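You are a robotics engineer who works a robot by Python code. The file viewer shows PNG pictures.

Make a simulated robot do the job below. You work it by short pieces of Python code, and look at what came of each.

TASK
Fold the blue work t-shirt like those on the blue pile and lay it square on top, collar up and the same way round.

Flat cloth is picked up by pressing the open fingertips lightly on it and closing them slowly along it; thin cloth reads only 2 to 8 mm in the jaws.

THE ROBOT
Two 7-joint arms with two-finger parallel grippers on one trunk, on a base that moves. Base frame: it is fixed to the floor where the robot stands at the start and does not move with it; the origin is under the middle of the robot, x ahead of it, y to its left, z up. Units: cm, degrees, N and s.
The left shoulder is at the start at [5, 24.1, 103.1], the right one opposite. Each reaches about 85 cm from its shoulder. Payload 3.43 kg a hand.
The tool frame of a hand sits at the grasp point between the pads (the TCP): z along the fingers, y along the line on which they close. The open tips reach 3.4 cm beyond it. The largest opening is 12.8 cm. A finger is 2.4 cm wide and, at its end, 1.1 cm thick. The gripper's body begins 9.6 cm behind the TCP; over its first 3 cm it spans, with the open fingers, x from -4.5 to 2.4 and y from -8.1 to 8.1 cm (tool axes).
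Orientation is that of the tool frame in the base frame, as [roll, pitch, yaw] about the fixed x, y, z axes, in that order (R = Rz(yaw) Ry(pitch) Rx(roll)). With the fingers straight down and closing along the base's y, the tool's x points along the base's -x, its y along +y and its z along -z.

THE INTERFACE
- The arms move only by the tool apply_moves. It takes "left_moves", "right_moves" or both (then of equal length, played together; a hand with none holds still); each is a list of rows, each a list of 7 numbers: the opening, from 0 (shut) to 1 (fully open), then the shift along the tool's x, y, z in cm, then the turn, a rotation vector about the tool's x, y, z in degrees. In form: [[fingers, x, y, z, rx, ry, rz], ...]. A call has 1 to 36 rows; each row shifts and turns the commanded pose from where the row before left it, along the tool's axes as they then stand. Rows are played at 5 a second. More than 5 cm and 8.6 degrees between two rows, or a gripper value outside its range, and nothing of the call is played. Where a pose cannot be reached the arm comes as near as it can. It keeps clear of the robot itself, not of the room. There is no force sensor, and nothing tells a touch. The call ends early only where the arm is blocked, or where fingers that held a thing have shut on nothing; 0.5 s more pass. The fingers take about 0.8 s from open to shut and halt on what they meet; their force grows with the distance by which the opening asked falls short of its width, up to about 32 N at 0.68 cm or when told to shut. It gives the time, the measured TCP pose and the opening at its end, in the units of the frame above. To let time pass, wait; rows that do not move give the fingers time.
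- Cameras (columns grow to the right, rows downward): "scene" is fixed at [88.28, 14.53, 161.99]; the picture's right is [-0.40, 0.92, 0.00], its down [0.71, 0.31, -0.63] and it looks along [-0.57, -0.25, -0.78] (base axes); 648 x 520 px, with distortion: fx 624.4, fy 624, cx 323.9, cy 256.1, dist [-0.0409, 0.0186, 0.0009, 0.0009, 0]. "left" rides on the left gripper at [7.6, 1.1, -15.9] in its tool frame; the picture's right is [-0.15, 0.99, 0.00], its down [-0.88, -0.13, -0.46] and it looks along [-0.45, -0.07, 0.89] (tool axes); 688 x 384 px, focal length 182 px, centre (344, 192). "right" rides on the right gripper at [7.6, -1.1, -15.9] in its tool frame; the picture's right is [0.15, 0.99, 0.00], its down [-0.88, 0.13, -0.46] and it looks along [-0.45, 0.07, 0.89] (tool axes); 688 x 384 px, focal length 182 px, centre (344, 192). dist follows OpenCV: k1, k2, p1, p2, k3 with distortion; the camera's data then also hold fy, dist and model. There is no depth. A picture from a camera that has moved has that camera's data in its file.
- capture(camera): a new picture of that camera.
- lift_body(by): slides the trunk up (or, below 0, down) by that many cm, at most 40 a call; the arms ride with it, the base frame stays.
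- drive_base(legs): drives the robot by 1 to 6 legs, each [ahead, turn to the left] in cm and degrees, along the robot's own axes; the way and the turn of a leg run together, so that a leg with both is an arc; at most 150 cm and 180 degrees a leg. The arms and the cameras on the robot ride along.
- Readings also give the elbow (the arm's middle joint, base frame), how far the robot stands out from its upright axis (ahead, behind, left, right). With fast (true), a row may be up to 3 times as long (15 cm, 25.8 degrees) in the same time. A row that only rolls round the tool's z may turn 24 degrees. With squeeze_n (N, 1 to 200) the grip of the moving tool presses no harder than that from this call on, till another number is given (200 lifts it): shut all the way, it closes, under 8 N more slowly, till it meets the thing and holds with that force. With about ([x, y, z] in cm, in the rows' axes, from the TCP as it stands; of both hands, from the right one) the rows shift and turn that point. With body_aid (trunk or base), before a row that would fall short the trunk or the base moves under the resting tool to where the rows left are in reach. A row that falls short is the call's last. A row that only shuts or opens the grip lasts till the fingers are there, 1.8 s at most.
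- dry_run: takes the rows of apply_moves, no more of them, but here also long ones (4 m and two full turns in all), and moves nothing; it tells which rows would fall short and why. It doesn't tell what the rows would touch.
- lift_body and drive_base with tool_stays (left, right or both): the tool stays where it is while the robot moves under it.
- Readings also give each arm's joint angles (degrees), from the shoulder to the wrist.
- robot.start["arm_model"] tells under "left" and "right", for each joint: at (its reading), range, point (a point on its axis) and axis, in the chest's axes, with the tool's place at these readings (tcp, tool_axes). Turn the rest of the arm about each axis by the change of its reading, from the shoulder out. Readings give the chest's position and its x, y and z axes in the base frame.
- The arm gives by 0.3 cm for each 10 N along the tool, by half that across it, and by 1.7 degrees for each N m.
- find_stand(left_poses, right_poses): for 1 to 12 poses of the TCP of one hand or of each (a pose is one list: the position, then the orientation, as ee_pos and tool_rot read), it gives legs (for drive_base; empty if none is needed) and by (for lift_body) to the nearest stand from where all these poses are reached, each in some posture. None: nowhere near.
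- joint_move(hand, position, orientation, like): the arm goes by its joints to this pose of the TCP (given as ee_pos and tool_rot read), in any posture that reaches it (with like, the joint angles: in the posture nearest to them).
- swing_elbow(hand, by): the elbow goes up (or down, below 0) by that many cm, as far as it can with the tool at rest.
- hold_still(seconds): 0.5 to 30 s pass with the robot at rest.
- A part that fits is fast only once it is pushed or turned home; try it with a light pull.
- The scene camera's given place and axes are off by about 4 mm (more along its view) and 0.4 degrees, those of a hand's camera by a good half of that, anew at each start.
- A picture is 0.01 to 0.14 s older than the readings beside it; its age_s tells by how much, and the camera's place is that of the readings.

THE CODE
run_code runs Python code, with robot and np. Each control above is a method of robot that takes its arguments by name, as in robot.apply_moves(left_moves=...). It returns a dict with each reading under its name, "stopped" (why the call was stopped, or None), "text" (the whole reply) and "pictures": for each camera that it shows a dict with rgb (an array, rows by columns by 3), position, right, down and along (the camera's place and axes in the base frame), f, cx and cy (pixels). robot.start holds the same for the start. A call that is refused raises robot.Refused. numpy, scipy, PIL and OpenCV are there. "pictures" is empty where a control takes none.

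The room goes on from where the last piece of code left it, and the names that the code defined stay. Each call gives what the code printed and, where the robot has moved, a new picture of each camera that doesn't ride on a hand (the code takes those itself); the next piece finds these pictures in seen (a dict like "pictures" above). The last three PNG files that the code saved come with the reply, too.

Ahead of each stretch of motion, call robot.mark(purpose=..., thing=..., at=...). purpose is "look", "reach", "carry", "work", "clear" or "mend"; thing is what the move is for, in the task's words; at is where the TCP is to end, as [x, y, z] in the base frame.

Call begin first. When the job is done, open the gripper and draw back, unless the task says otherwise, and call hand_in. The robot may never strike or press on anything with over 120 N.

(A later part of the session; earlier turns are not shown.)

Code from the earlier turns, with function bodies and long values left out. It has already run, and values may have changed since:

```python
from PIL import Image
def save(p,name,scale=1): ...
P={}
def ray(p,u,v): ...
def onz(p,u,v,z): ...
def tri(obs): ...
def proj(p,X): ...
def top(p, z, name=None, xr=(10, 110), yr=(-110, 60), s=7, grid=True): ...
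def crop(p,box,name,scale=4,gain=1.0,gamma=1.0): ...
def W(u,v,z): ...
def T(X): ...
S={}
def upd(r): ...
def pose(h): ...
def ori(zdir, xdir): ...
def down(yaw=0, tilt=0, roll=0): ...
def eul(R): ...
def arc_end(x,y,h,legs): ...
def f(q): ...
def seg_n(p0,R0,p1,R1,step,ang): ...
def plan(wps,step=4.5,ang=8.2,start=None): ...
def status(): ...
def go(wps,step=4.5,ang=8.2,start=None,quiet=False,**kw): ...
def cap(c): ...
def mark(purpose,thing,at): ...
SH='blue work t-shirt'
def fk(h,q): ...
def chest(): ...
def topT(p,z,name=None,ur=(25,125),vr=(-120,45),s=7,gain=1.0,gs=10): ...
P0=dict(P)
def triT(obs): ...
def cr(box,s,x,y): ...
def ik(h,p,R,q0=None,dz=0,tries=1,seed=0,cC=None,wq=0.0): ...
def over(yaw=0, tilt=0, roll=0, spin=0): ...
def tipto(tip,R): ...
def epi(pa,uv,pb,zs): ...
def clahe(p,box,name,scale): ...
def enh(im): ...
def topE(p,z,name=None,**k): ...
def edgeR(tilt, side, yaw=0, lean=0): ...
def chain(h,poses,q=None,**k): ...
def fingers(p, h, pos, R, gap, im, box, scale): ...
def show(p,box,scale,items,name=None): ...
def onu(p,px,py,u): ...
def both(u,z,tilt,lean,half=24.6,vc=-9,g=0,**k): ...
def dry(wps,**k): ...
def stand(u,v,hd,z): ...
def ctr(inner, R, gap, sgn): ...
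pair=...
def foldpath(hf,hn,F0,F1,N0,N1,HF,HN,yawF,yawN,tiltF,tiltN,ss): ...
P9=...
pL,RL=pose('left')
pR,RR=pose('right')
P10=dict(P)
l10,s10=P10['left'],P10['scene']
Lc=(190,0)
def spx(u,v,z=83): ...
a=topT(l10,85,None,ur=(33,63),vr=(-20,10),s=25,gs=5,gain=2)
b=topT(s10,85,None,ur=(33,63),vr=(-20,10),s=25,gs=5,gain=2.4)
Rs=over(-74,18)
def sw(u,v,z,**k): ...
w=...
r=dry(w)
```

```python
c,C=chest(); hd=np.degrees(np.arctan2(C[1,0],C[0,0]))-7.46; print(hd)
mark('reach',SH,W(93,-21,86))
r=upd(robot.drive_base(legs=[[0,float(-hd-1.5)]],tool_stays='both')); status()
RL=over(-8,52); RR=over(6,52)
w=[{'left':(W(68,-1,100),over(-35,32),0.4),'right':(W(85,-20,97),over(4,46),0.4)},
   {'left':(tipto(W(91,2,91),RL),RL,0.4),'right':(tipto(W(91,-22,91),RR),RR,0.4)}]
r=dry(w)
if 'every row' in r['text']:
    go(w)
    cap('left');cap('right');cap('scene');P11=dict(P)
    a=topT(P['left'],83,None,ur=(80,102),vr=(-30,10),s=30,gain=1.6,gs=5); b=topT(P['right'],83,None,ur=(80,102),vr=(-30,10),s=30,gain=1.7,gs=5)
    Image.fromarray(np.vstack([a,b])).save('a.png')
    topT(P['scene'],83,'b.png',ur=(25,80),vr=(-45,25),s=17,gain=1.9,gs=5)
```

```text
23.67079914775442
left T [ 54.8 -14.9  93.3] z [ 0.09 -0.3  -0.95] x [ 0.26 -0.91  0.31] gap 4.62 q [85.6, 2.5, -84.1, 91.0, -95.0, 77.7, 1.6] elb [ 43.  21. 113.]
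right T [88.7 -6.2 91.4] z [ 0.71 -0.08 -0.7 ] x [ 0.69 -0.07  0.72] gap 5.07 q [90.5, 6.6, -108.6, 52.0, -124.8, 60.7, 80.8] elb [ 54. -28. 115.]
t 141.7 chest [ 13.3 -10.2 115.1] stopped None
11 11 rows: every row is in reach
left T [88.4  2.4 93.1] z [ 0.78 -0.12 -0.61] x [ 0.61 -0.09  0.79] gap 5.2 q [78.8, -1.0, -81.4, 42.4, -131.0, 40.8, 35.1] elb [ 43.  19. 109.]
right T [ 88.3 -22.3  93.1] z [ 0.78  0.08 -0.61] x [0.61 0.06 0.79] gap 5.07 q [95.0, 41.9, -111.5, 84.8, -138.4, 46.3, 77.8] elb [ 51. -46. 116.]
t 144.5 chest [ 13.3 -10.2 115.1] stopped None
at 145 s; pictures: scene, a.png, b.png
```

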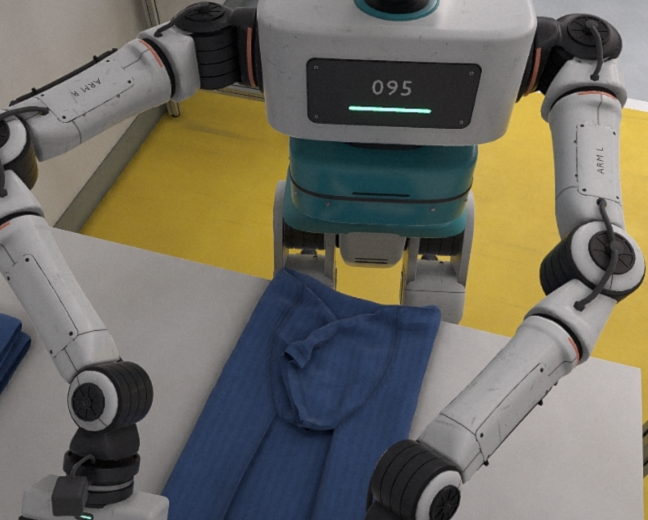

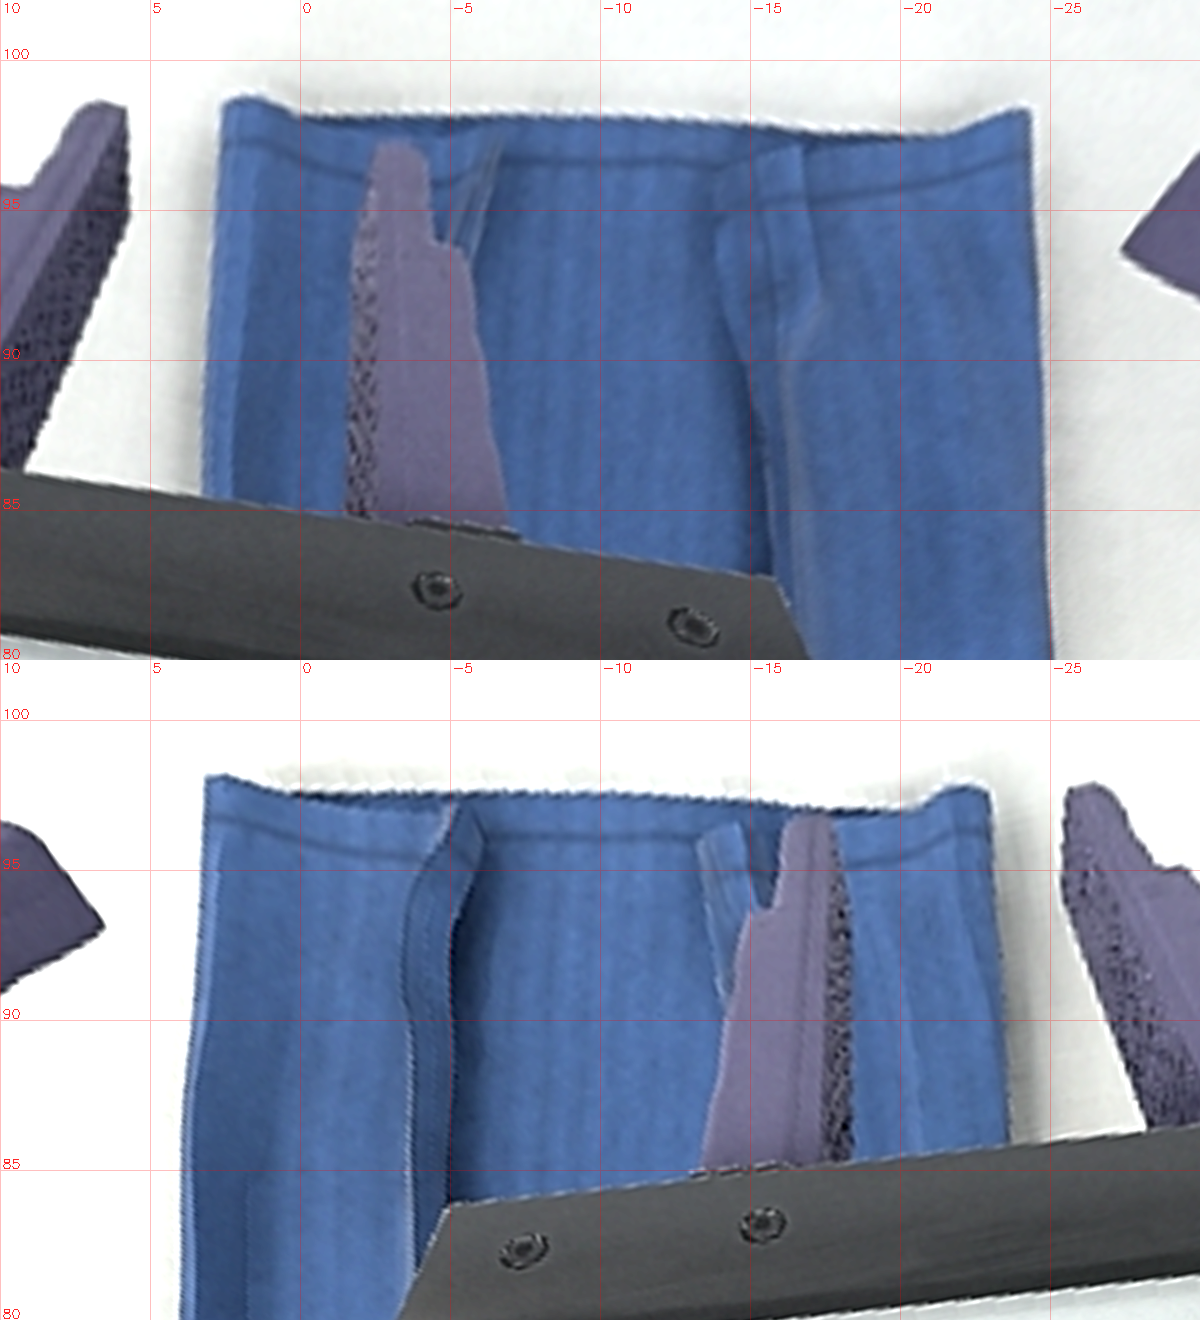

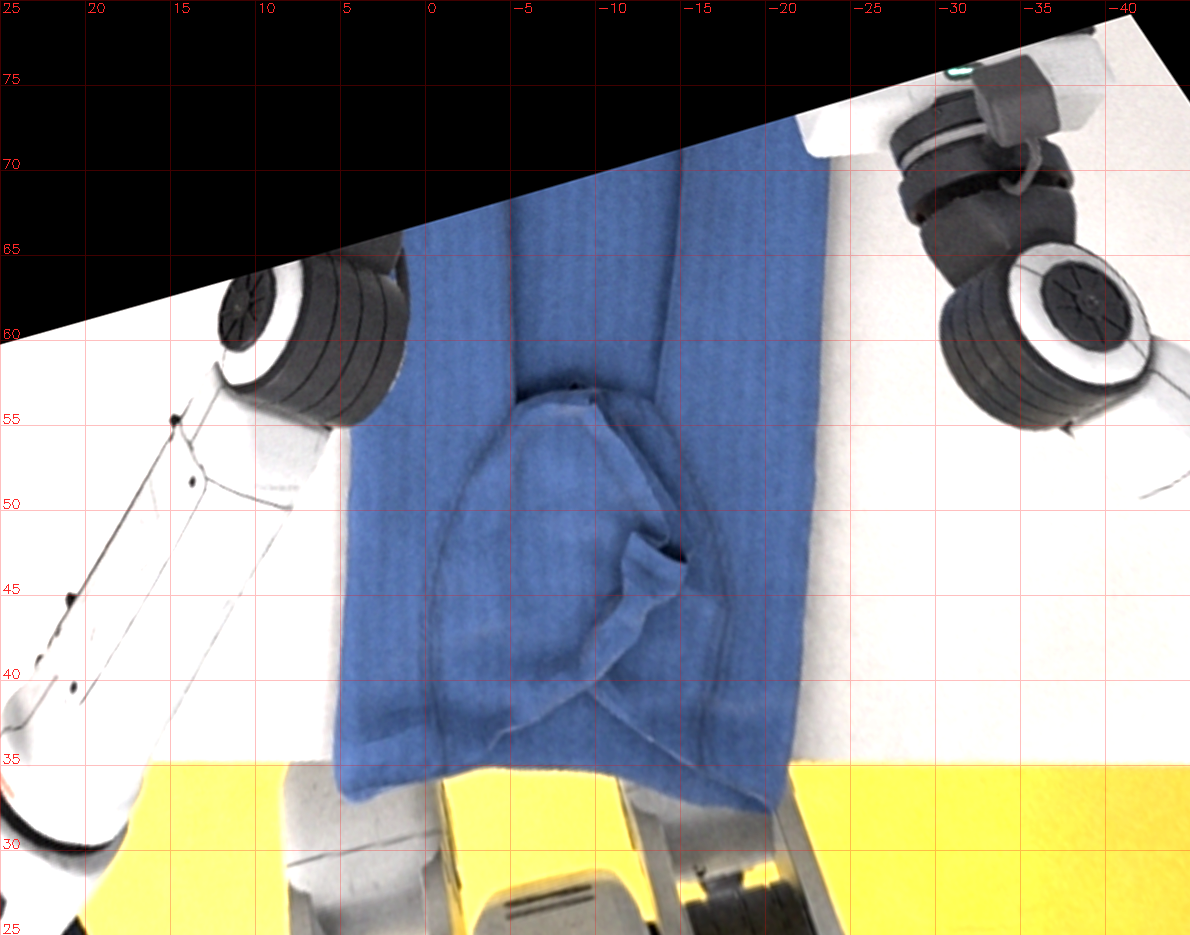

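```python
c,C=chest(); hd=np.degrees(np.arctan2(C[1,0],C[0,0]))-7.46; print(hd,S['robot x, y, heading'],S['stands out'],S['trunk travel left (down, up)'])
for uv in[(298,140),(175,116)]: print(T(onz(P0['scene'],*uv,0)).round(0))
```

```text
12.605833802469906 [14.36, -8.47, 20.1] [80.0, 28.0, 29.0, 51.0] [-32.2, 7.9]
[-89. -60.   0.]
[ -90. -113.    0.]
at 145 s; pictures: none, as the robot has not moved
```

```python
mark('reach',SH,W(93,-21,86))
r=upd(robot.drive_base(legs=[[0,-12.8]],tool_stays='both')); print(r['text'])
c,C=chest(); print(np.degrees(np.arctan2(C[1,0],C[0,0]))-7.46); status()
```

```text
t: 147.6
left_ee_pos: [87.47, 13.26, 93.09]
left_tool_rot: [179.9, -52.1, -0.9]
left_finger_gap: 5.2
left_joint angles: [77.2, 23.5, -81.9, 67.8, -139.8, 48.8, 51.1]
left_elbow: [43.7, 30.0, 108.9]
right_ee_pos: [90.43, -11.14, 93.12]
right_tool_rot: [179.9, -52.0, 13.0]
right_finger_gap: 5.07
right_joint angles: [92.6, 19.7, -109.9, 66.7, -129.8, 40.5, 68.6]
right_elbow: [53.0, -36.8, 115.8]
trunk travel left (down, up): [-32.2, 7.9]
robot x, y, heading: [14.43, -8.68, 6.8]
stands out: [79.0, 28.0, 41.0, 40.0]
chest position: [14.48, -8.41, 115.08]
chest axes: [[0.9929, 0.1191, 0.0], [-0.1191, 0.9929, 0.0], [0.0, 0.0, 1.0]]
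-0.6199571466016041
left T [88.5  1.8 93.1] z [ 0.78 -0.12 -0.61] x [ 0.61 -0.09  0.79] gap 5.2 q [77.2, 23.5, -81.9, 67.8, -139.8, 48.8, 51.1] elb [ 47.  24. 109.]
right T [ 88.2 -22.8  93.1] z [ 0.78  0.07 -0.62] x [0.61 0.06 0.79] gap 5.07 q [92.6, 19.7, -109.9, 66.7, -129.8, 40.5, 68.6] elb [ 48. -43. 116.]
t 147.6 chest [ 13.3 -10.2 115.1] stopped None
at 148 s; pictures: scene
```

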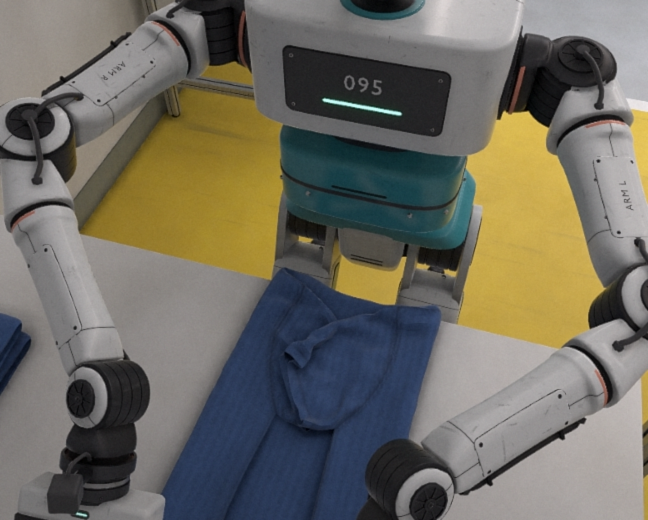

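```python
RL=over(-22,56); RR=over(22,56)
inL=W(95.7,0.1,83.1); inR=W(95.0,-20.4,83.1)
gL=ctr(inL,RL,5.1,-1); gR=ctr(inR,RR,5.1,1)
cL=ctr(inL,RL,0.8,-1); cR=ctr(inR,RR,0.8,1)
L0=T(cL+3.4*RL.apply([0,0,1])); R0=T(cR+3.4*RR.apply([0,0,1]))
L1=np.array([35.3,2.7,85.3]); R1=np.array([34.6,-18.4,85.3])
def half(s):
    D=60.6; a=s*D; b=(1-s)*D
    h=0.92*(D/2+2.0-np.sqrt((a-D/2)**2+4.0**2)); h0=0.92*(D/2+2.0-np.sqrt((D/2)**2+16)); h=h-h0
    yaw=22+(122-22)*s; tilt=56+(26-56)*min(1,s*1.15)
    Rl=over(-yaw,tilt); Rr=over(yaw,tilt)
    l=L0+(L1-L0)*s+[0,0,h]; r_=R0+(R1-R0)*s+[0,0,h]
    return {'left':(tipto(W(*l),Rl),Rl,0),'right':(tipto(W(*r_),Rr),Rr,0)}
hp=[half(s) for s in np.arange(1,27)/26]
print(L0,R0,[round(x['left'][0][2],1) for x in hp])
w=[{'left':(gL+W(-1.5,0,4),RL,0.4),'right':(gR+W(-1.5,0,4),RR,0.4)},{'left':(gL+[0,0,1.2],RL,0.4),'right':(gR+[0,0,1.2],RR,0.4),'step':2},{'left':(gL,RL,0.4),'right':(gR,RR,0.4),'step':0.6}]
r=dry(w+hp[1::2])
for h in('left','right'): chain(h,[w[-1][h][:2]]+[x[h][:2] for x in hp[5::5]])
```

```text
[95.84984264  0.47087354 83.1       ] [ 95.14984264 -20.77087354  83.1       ] [np.float64(87.3), np.float64(89.5), np.float64(91.8), np.float64(94.1), np.float64(96.3), np.float64(98.5), np.float64(100.8), np.float64(102.9), np.float64(105.1), np.float64(107.2), np.float64(109.0), np.float64(110.6), np.float64(111.3), np.float64(110.8), np.float64(109.6), np.float64(108.0), np.float64(106.2), np.float64(104.3), np.float64(102.4), np.float64(100.4), np.float64(98.4), np.float64(96.5), np.float64(94.5), np.float64(92.4), np.float64(90.4), np.float64(88.4)]
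32 32 rows: every row is in reach
   left [94.  4. 85.] (0.01, 29.0, [68.0, 12.0, -70.0, 31.0, -105.0, 24.0, -10.0], [47.0, 18.0, 104.0])
   left [80.  3. 99.] (0.0, 63.0, [77.0, 40.0, -71.0, 80.0, -95.0, 51.0, -9.0], [43.0, 32.0, 110.0])
   left [ 69.   3. 109.] (0.0, 42.0, [89.0, 48.0, -67.0, 91.0, -76.0, 73.0, -20.0], [41.0, 35.0, 115.0])
   left [ 58.   4. 108.] (0.0, 34.0, [92.0, 55.0, -69.0, 105.0, -65.0, 81.0, -30.0], [38.0, 38.0, 116.0])
   left [47.  4. 98.] (0.0, 19.0, [85.0, 63.0, -76.0, 125.0, -68.0, 77.0, -40.0], [35.0, 40.0, 114.0])
   left [36.  4. 88.] (0.0, 2.0, [72.0, 67.0, -85.0, 142.0, -84.0, 71.0, -50.0], [32.0, 41.0, 111.0])
   right [ 93. -24.  85.] (0.01, 30.0, [72.0, 12.0, -85.0, 32.0, -96.0, 20.0, -6.0], [47.0, -39.0, 106.0])
   right [ 79. -22.  99.] (0.0, 62.0, [84.0, 39.0, -83.0, 81.0, -91.0, 45.0, -6.0], [43.0, -53.0, 113.0])
   right [ 69. -22. 109.] (0.0, 47.0, [95.0, 45.0, -76.0, 92.0, -73.0, 68.0, -18.0], [41.0, -55.0, 118.0])
   right [ 58. -21. 108.] (0.0, 38.0, [97.0, 51.0, -76.0, 106.0, -65.0, 76.0, -27.0], [39.0, -57.0, 118.0])
   right [ 47. -20.  98.] (0.0, 19.0, [90.0, 55.0, -82.0, 125.0, -70.0, 73.0, -33.0], [37.0, -59.0, 116.0])
   right [ 35. -20.  88.] (0.0, 3.0, [77.0, 53.0, -91.0, 141.0, -88.0, 68.0, -38.0], [37.0, -58.0, 111.0])
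at 148 s; pictures: scene
```

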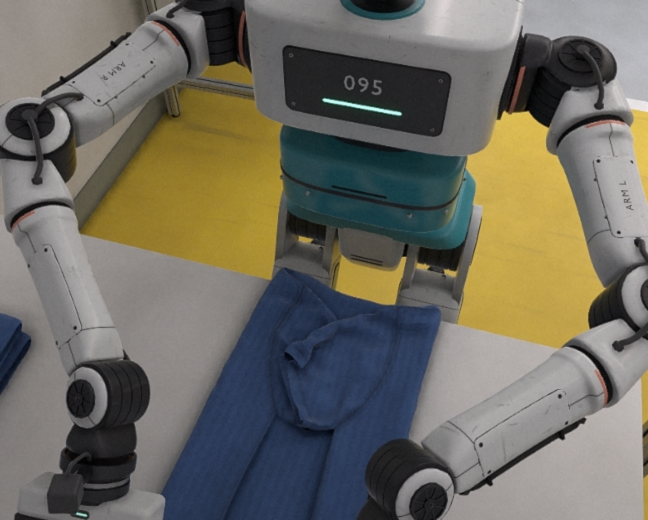

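```python
mark('reach',SH,gR)
go(w)
print('dev',T(pose('left')[0]-gL).round(2),T(pose('right')[0]-gR).round(2))
cap('left');cap('right'); pair(box=(230,60,460,240),sc=3.7)
```

```text
left T [94.   3.5 85.2] z [ 0.77 -0.31 -0.55] x [ 0.52 -0.2   0.83] gap 5.24 q [70.6, 12.8, -78.6, 31.3, -99.6, 21.2, -7.2] elb [ 48.  18. 105.]
right T [ 93.3 -23.8  85.3] z [ 0.77  0.31 -0.55] x [0.51 0.21 0.83] gap 5.07 q [76.5, 12.1, -100.5, 32.7, -81.5, 15.5, -5.0] elb [ 48. -39. 108.]
t 149.3 chest [ 13.2 -10.2 115.1] stopped None
dev [-0.04 -0.02  0.25] [-0.04 -0.02  0.31]
at 149 s; pictures: scene, a.png
```

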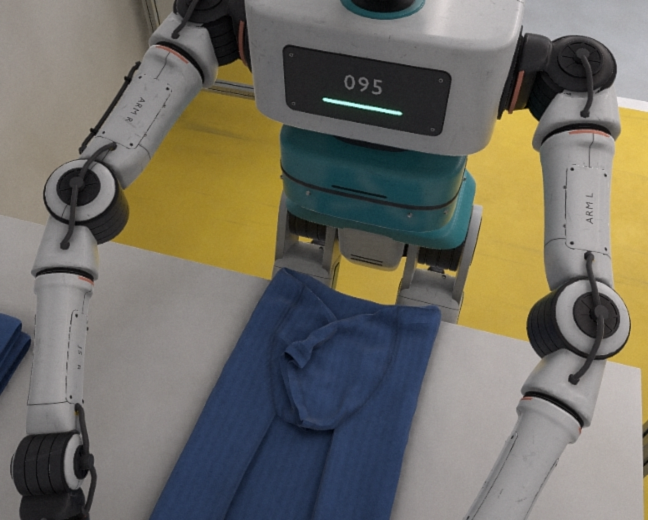

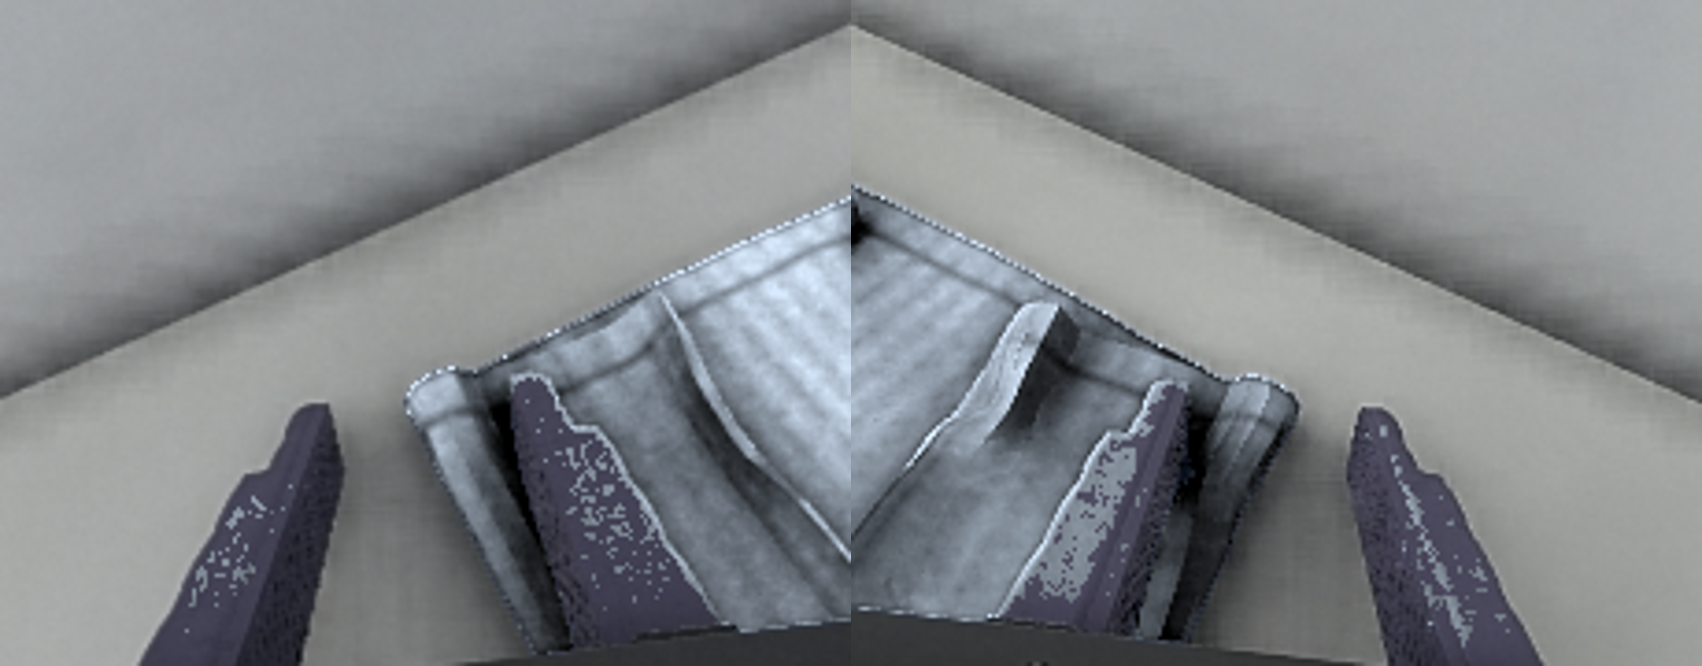

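```python
go([{'left':(cL,RL,0),'right':(cR,RR,0),'n':7},{'left':(None,None,0),'right':(None,None,0),'n':1}],start={'left':(gL,RL),'right':(gR,RR)})
cap('left');cap('right'); pair('c.png',box=(230,60,460,240),sc=3.7)
def half(s):
    D=60.6; a=s*D
    h=0.92*(D/2+2.0-np.sqrt((a-D/2)**2+4.0**2)); h0=0.92*(D/2+2.0-np.sqrt((D/2)**2+16)); h=h-h0
    yaw=22+(128-22)*s; tilt=56+(36-56)*min(1,s*1.15)
    Rl=over(-yaw,tilt); Rr=over(yaw,tilt)
    l=L0+(L1-L0)*s+[0,0,h]; r_=R0+(R1-R0)*s+[0,0,h]
    return {'left':(tipto(W(*l),Rl),Rl,0),'right':(tipto(W(*r_),Rr),Rr,0)}
hp=[half(s) for s in np.arange(1,27)/26]
st={'left':(cL,RL),'right':(cR,RR)}
r=dry(hp,start=st)
if 'every row' in r['text'] and min(S['left_finger_gap'],S['right_finger_gap'])>0.2:
    mark('work',SH,hp[-1]['right'][0])
    go(hp[:19],start=st)
    cap('left');cap('right');cap('scene')
    Image.fromarray(np.vstack([P['left']['rgb'],P['right']['rgb']])).resize((1032,1152),Image.BICUBIC).save('b.png')
    crop(P['scene'],(100,200,550,520),'a.png',3,1.8)
```

```text
left T [93.3  1.5 85.2] z [ 0.77 -0.31 -0.55] x [ 0.51 -0.21  0.83] gap 0.37 q [71.0, 13.2, -82.0, 35.8, -106.9, 20.8, 3.8] elb [ 48.  19. 105.]
right T [ 92.6 -21.9  85.3] z [ 0.77  0.31 -0.55] x [0.51 0.21 0.83] gap 0.34 q [78.9, 11.6, -107.8, 36.7, -88.7, 13.3, 9.6] elb [ 48. -39. 109.]
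t 151.2 chest [ 13.2 -10.2 115.1] stopped None
26 26 rows: every row is in reach
left T [ 51.9   4.2 102. ] z [-0.1  -0.63 -0.77] x [-0.13 -0.76  0.64] gap 0.34 q [80.6, 63.1, -69.0, 114.1, -59.5, 76.3, -48.5] elb [ 34.  40. 113.]
right T [ 51.2 -21.1 102. ] z [-0.1   0.62 -0.77] x [-0.13  0.76  0.63] gap 0.34 q [99.4, 58.1, -91.5, 115.4, -54.7, 65.5, -48.0] elb [ 36. -60. 118.]
t 155.8 chest [ 13.3 -10.2 115.2] stopped None
at 156 s; pictures: scene, c.png, b.png, a.png
```

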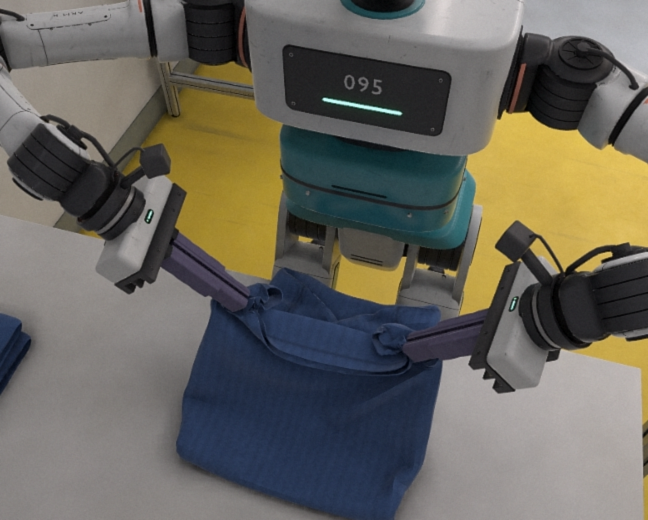

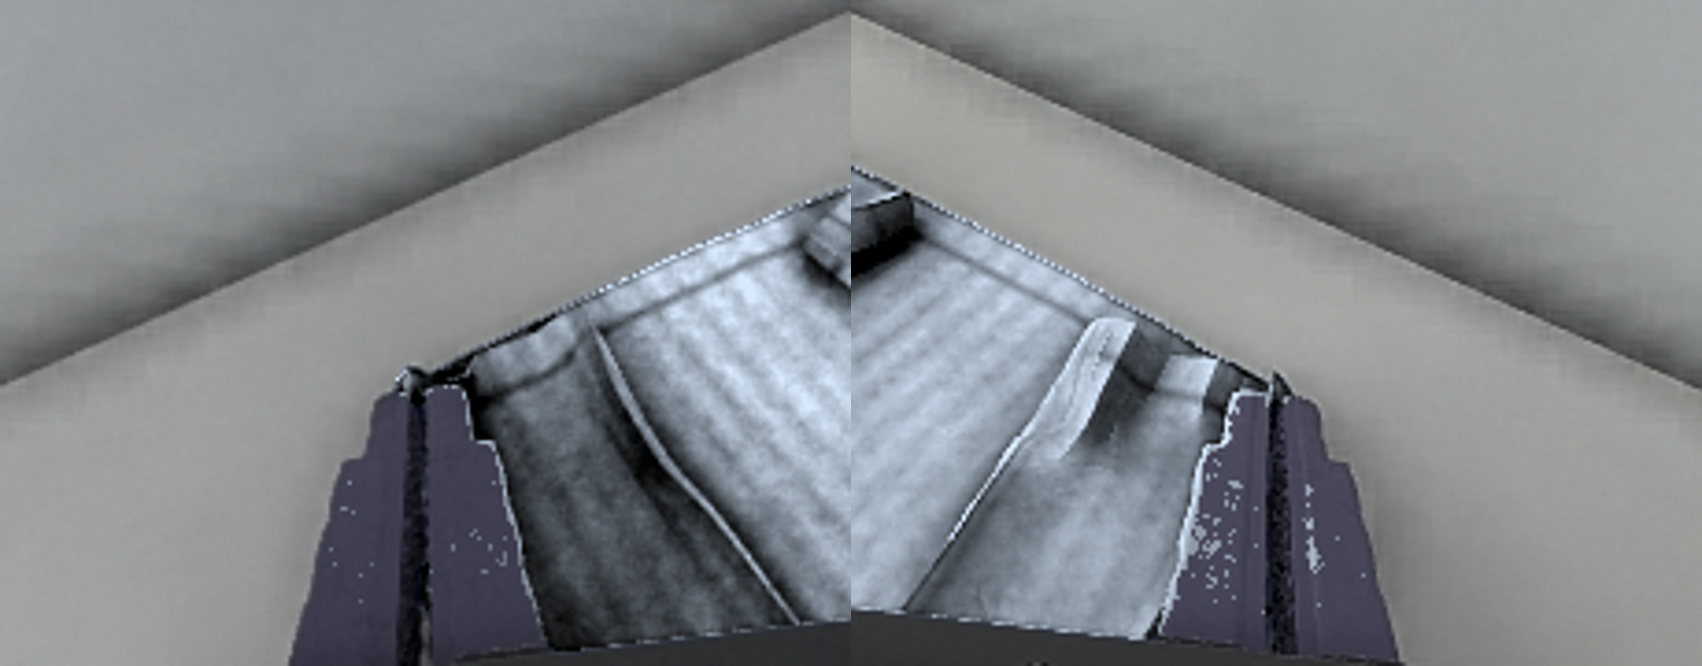

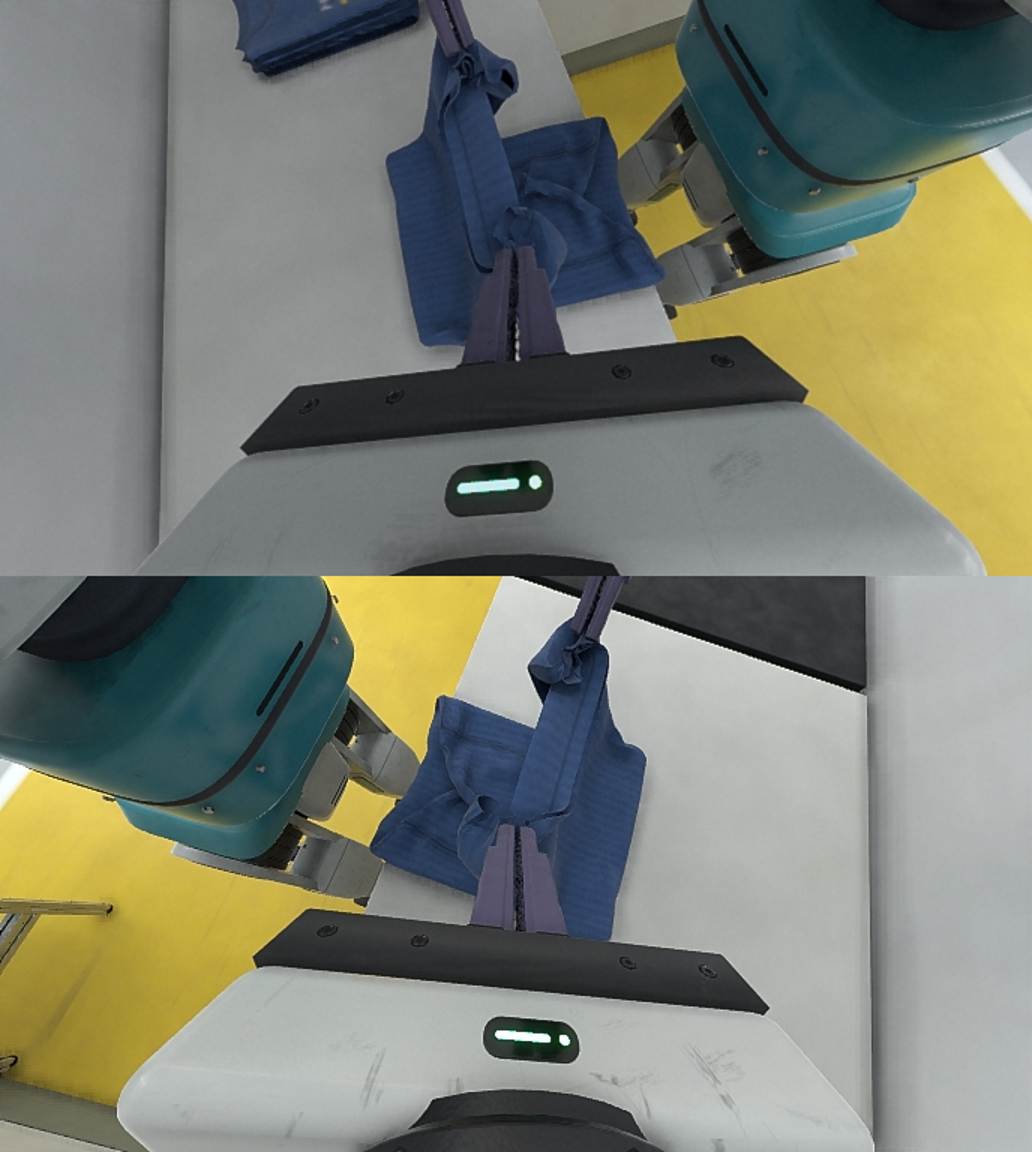

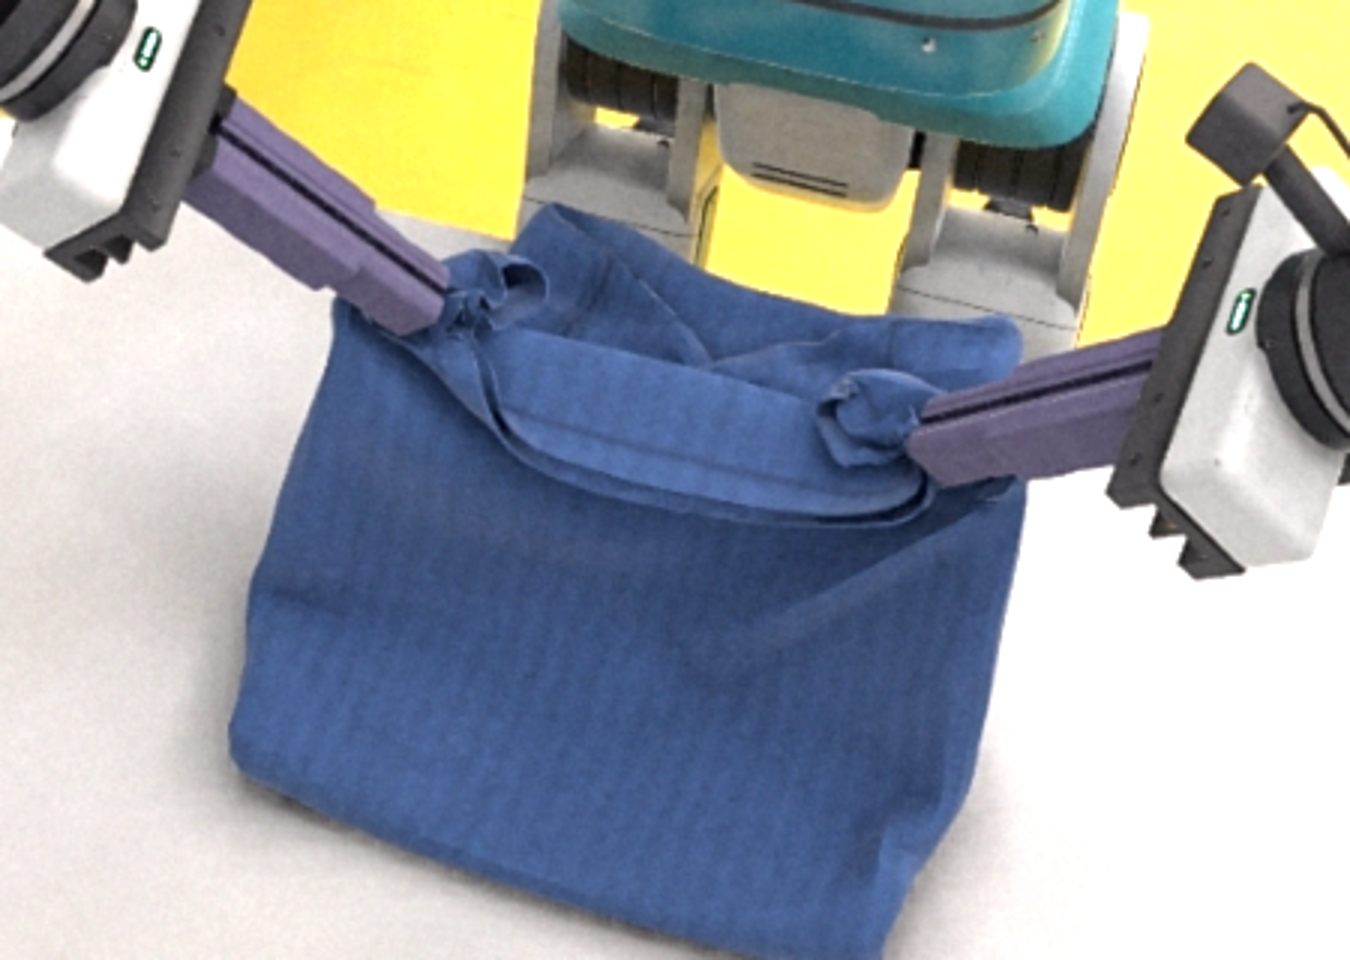

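```python
def hem(u,z,yaw,tilt,hw,vc=-8.1,**k):
    Rl=over(-yaw,tilt); Rr=over(yaw,tilt)
    return dict(left=(tipto(W(u+0.37,vc+hw,z),Rl),Rl,0),right=(tipto(W(u-0.37,vc-hw,z),Rr),Rr,0),**k)
w=[hem(47,98.5,125,40,11.8,-8.4),hem(41.5,94,152,42,12.2,-8.2)]
r=dry(w+[hem(34,85.3,155,42,12.2,-7.9)])
if 'every row' in r['text']:
    mark('work',SH,W(35,-20,88))
    go(w)
    cap('left');cap('right');cap('scene')
    Image.fromarray(np.vstack([P['left']['rgb'],P['right']['rgb']])).resize((1032,1152),Image.BICUBIC).save('b.png')
    crop(P['scene'],(100,200,550,520),'a.png',3,1.8)
```

```text
11 11 rows: every row is in reach
left T [43.9  5.1 96.5] z [-0.6  -0.31 -0.74] x [-0.65 -0.35  0.67] gap 0.34 q [74.4, 49.4, -72.4, 107.1, -55.5, 100.5, -88.5] elb [ 40.  36. 110.]
right T [ 43.2 -21.5  96.6] z [-0.59  0.31 -0.74] x [-0.66  0.35  0.67] gap 0.34 q [89.3, 43.8, -91.2, 107.0, -48.9, 88.4, -90.7] elb [ 42. -55. 115.]
t 161.2 chest [ 13.3 -10.2 115.3] stopped None
at 162 s; pictures: scene, b.png, a.png
```

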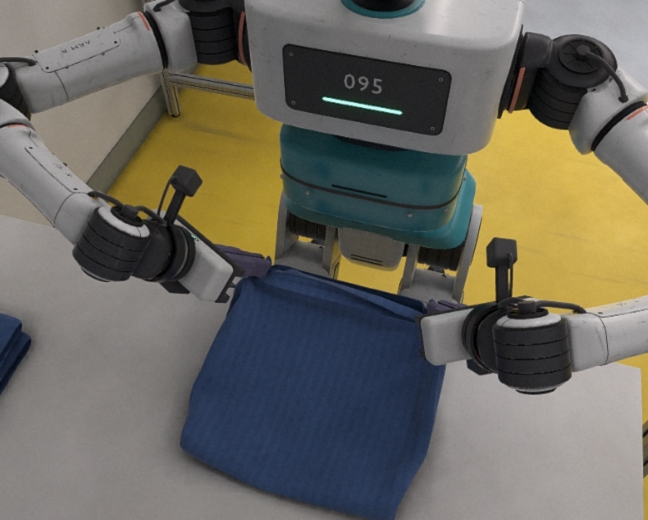

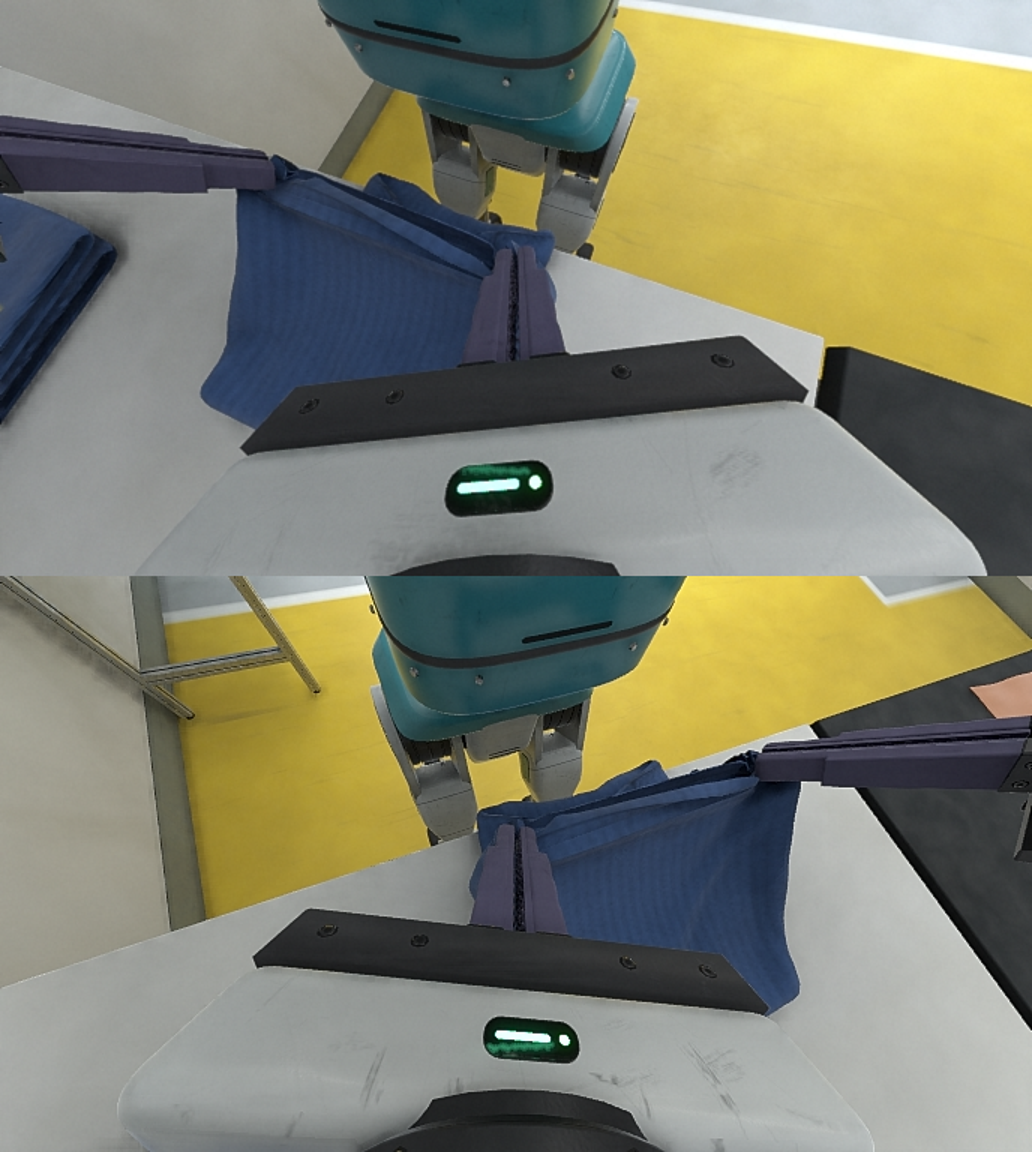

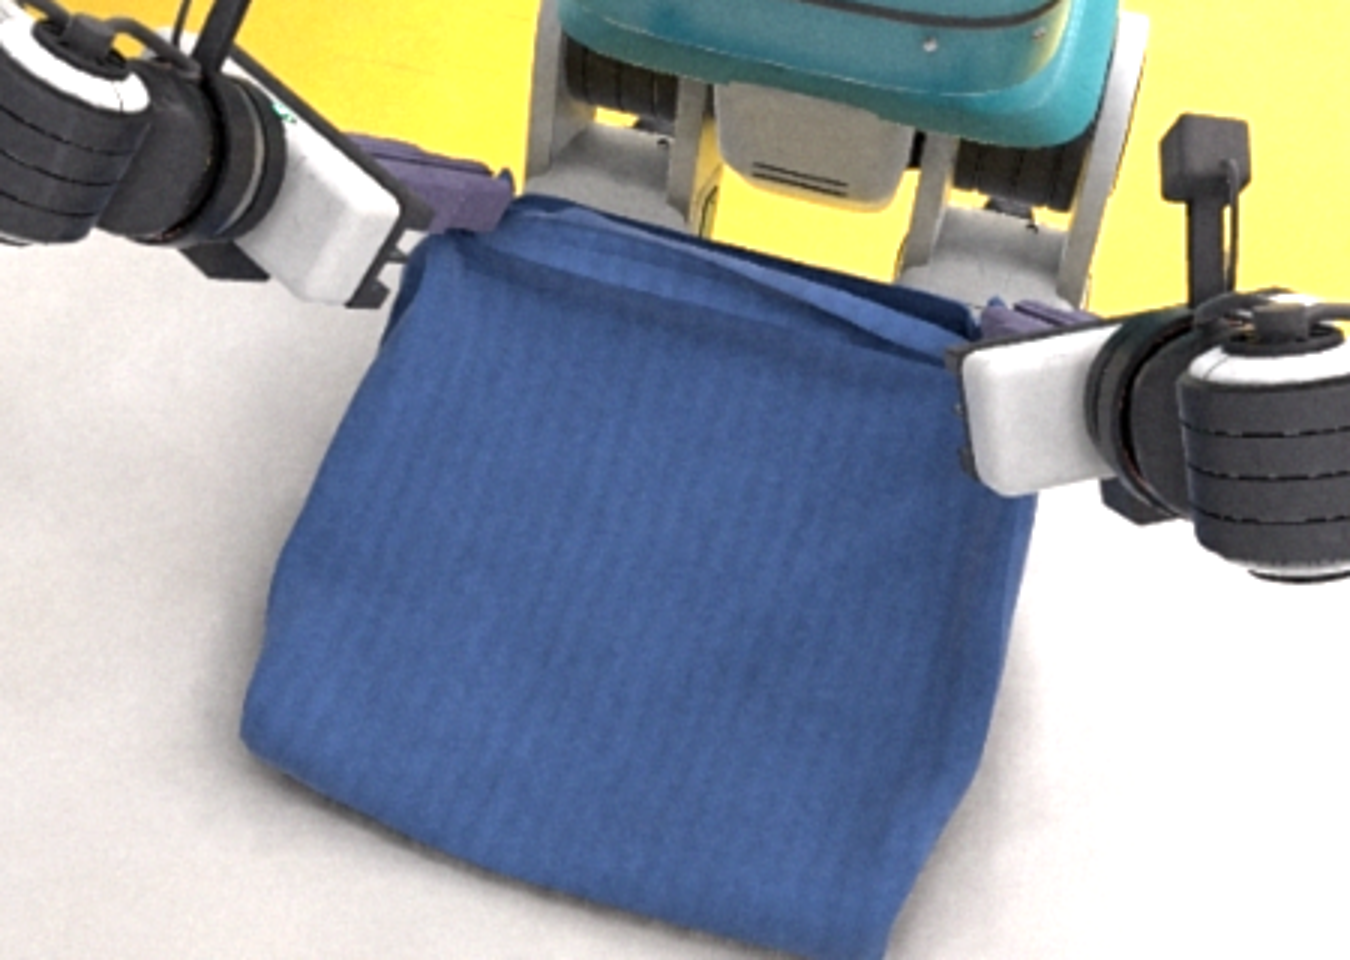

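```python
w=[hem(37,89.5,154,42,12.2,-8.0,step=2.5),hem(33.8,85.4,155,42,12.2,-7.9,step=2)]
mark('work',SH,w[-1]['right'][0])
go(w)
cap('left');cap('right');cap('scene')
topT(P['scene'],84,'a.png',ur=(25,75),vr=(-35,20),s=20,gain=1.9,gs=5)
a=topT(P['left'],84,None,ur=(25,50),vr=(-28,12),s=26,gain=1.7,gs=5); b=topT(P['right'],84,None,ur=(25,50),vr=(-28,12),s=26,gain=1.8,gs=5)
Image.fromarray(np.vstack([a,b])).save('b.png')
```

```text
left T [36.3  5.2 87.8] z [-0.6  -0.29 -0.75] x [-0.68 -0.32  0.67] gap 0.34 q [63.7, 56.0, -79.0, 121.1, -66.3, 88.4, -91.6] elb [ 36.  38. 107.]
right T [ 35.5 -21.   88. ] z [-0.61  0.28 -0.74] x [-0.67  0.32  0.67] gap 0.34 q [80.4, 46.4, -98.4, 120.3, -60.9, 75.9, -89.1] elb [ 40. -56. 111.]
t 163.5 chest [ 13.3 -10.2 115.2] stopped None
at 164 s; pictures: scene, a.png, b.png
```

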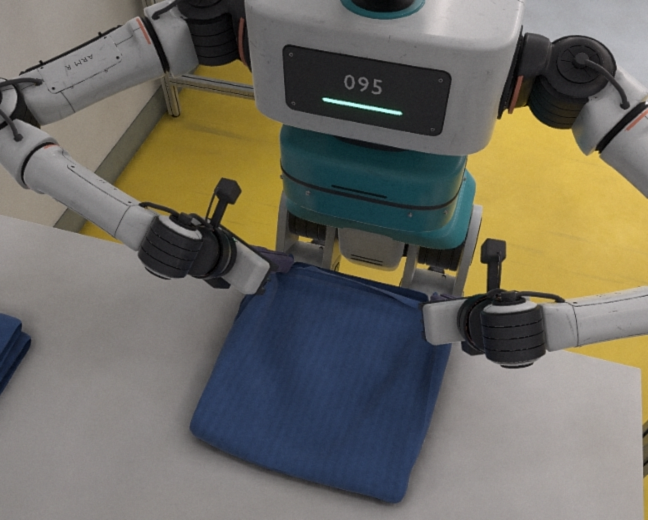

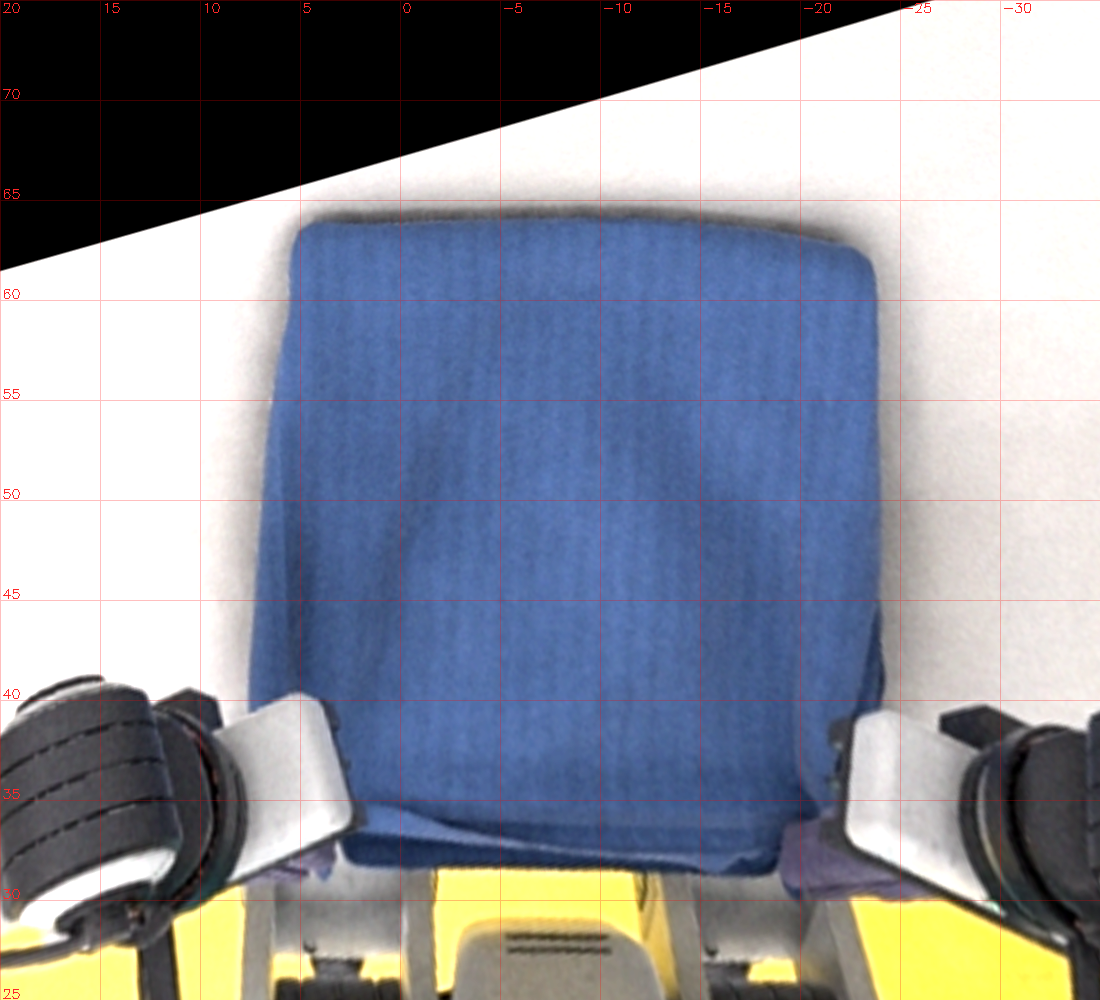

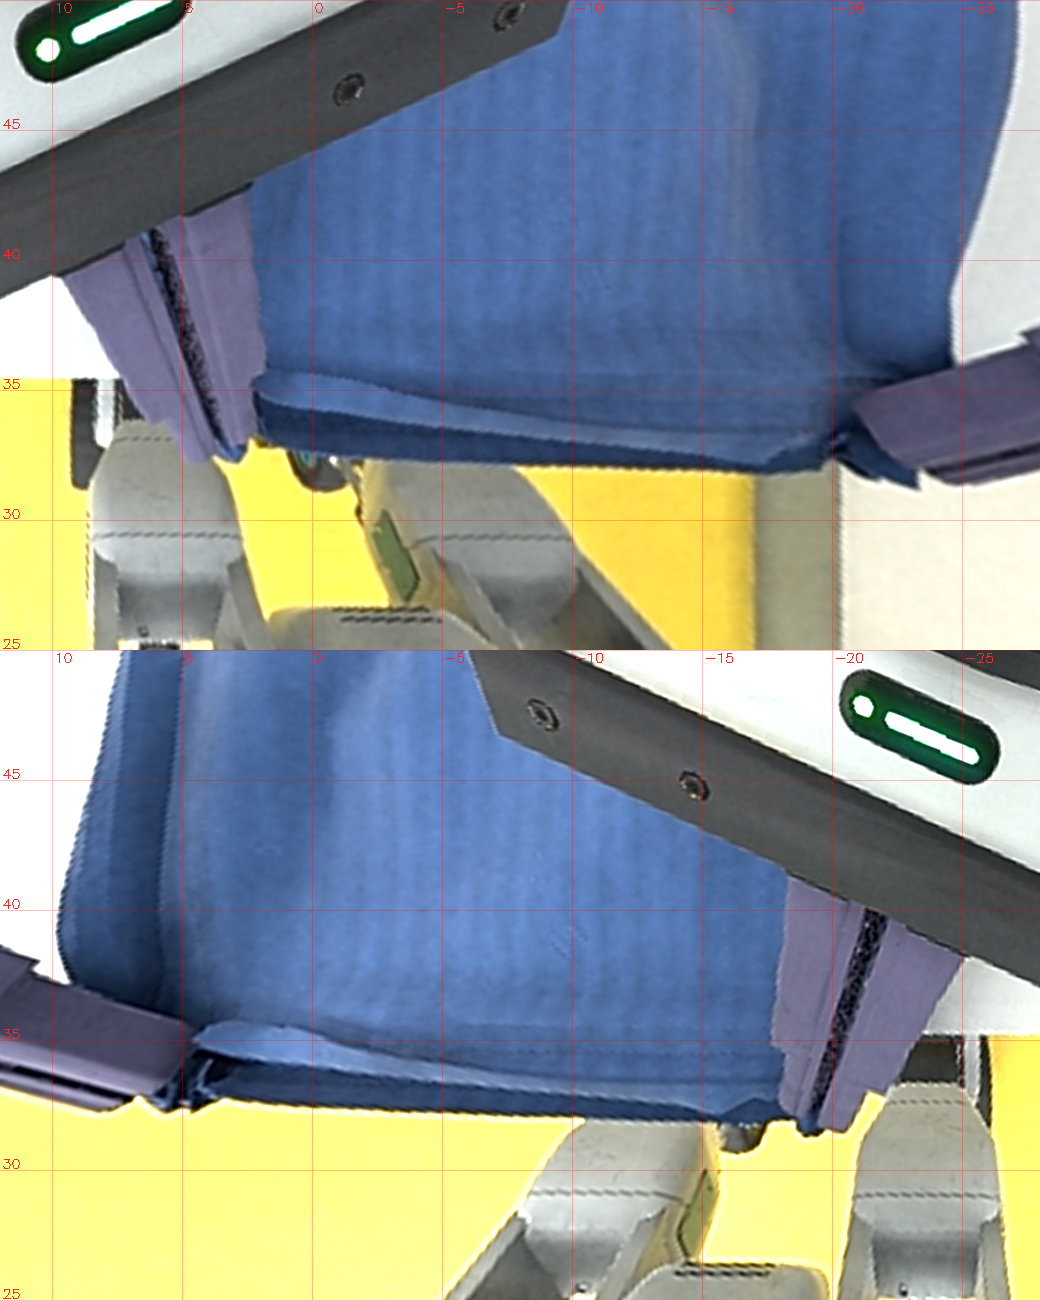

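```python
w=[hem(34.2,87.5,155,42,11.0,-8.6,step=1.5),hem(34.0,85.2,155,42,10.5,-8.6,step=1.5)]
mark('work',SH,w[-1]['right'][0])
go(w)
cap('left');cap('right');cap('scene')
topT(P['scene'],85.5,'a.png',ur=(25,75),vr=(-35,20),s=20,gain=1.9,gs=5)
a=topT(P['left'],85.5,None,ur=(25,50),vr=(-28,12),s=26,gain=1.7,gs=5); b=topT(P['right'],85.5,None,ur=(25,50),vr=(-28,12),s=26,gain=1.8,gs=5)
Image.fromarray(np.vstack([a,b])).save('b.png')
```

```text
left T [36.4  2.9 87.7] z [-0.61 -0.28 -0.74] x [-0.68 -0.31  0.67] gap 0.34 q [63.8, 51.5, -79.1, 120.3, -67.0, 87.6, -88.4] elb [ 38.  37. 106.]
right T [ 35.7 -20.1  87.7] z [-0.61  0.28 -0.74] x [-0.67  0.32  0.67] gap 0.34 q [80.8, 44.4, -99.1, 119.2, -60.7, 75.0, -88.7] elb [ 41. -55. 111.]
t 165.1 chest [ 13.3 -10.2 115.1] stopped None
at 166 s; pictures: scene, a.png, b.png
```

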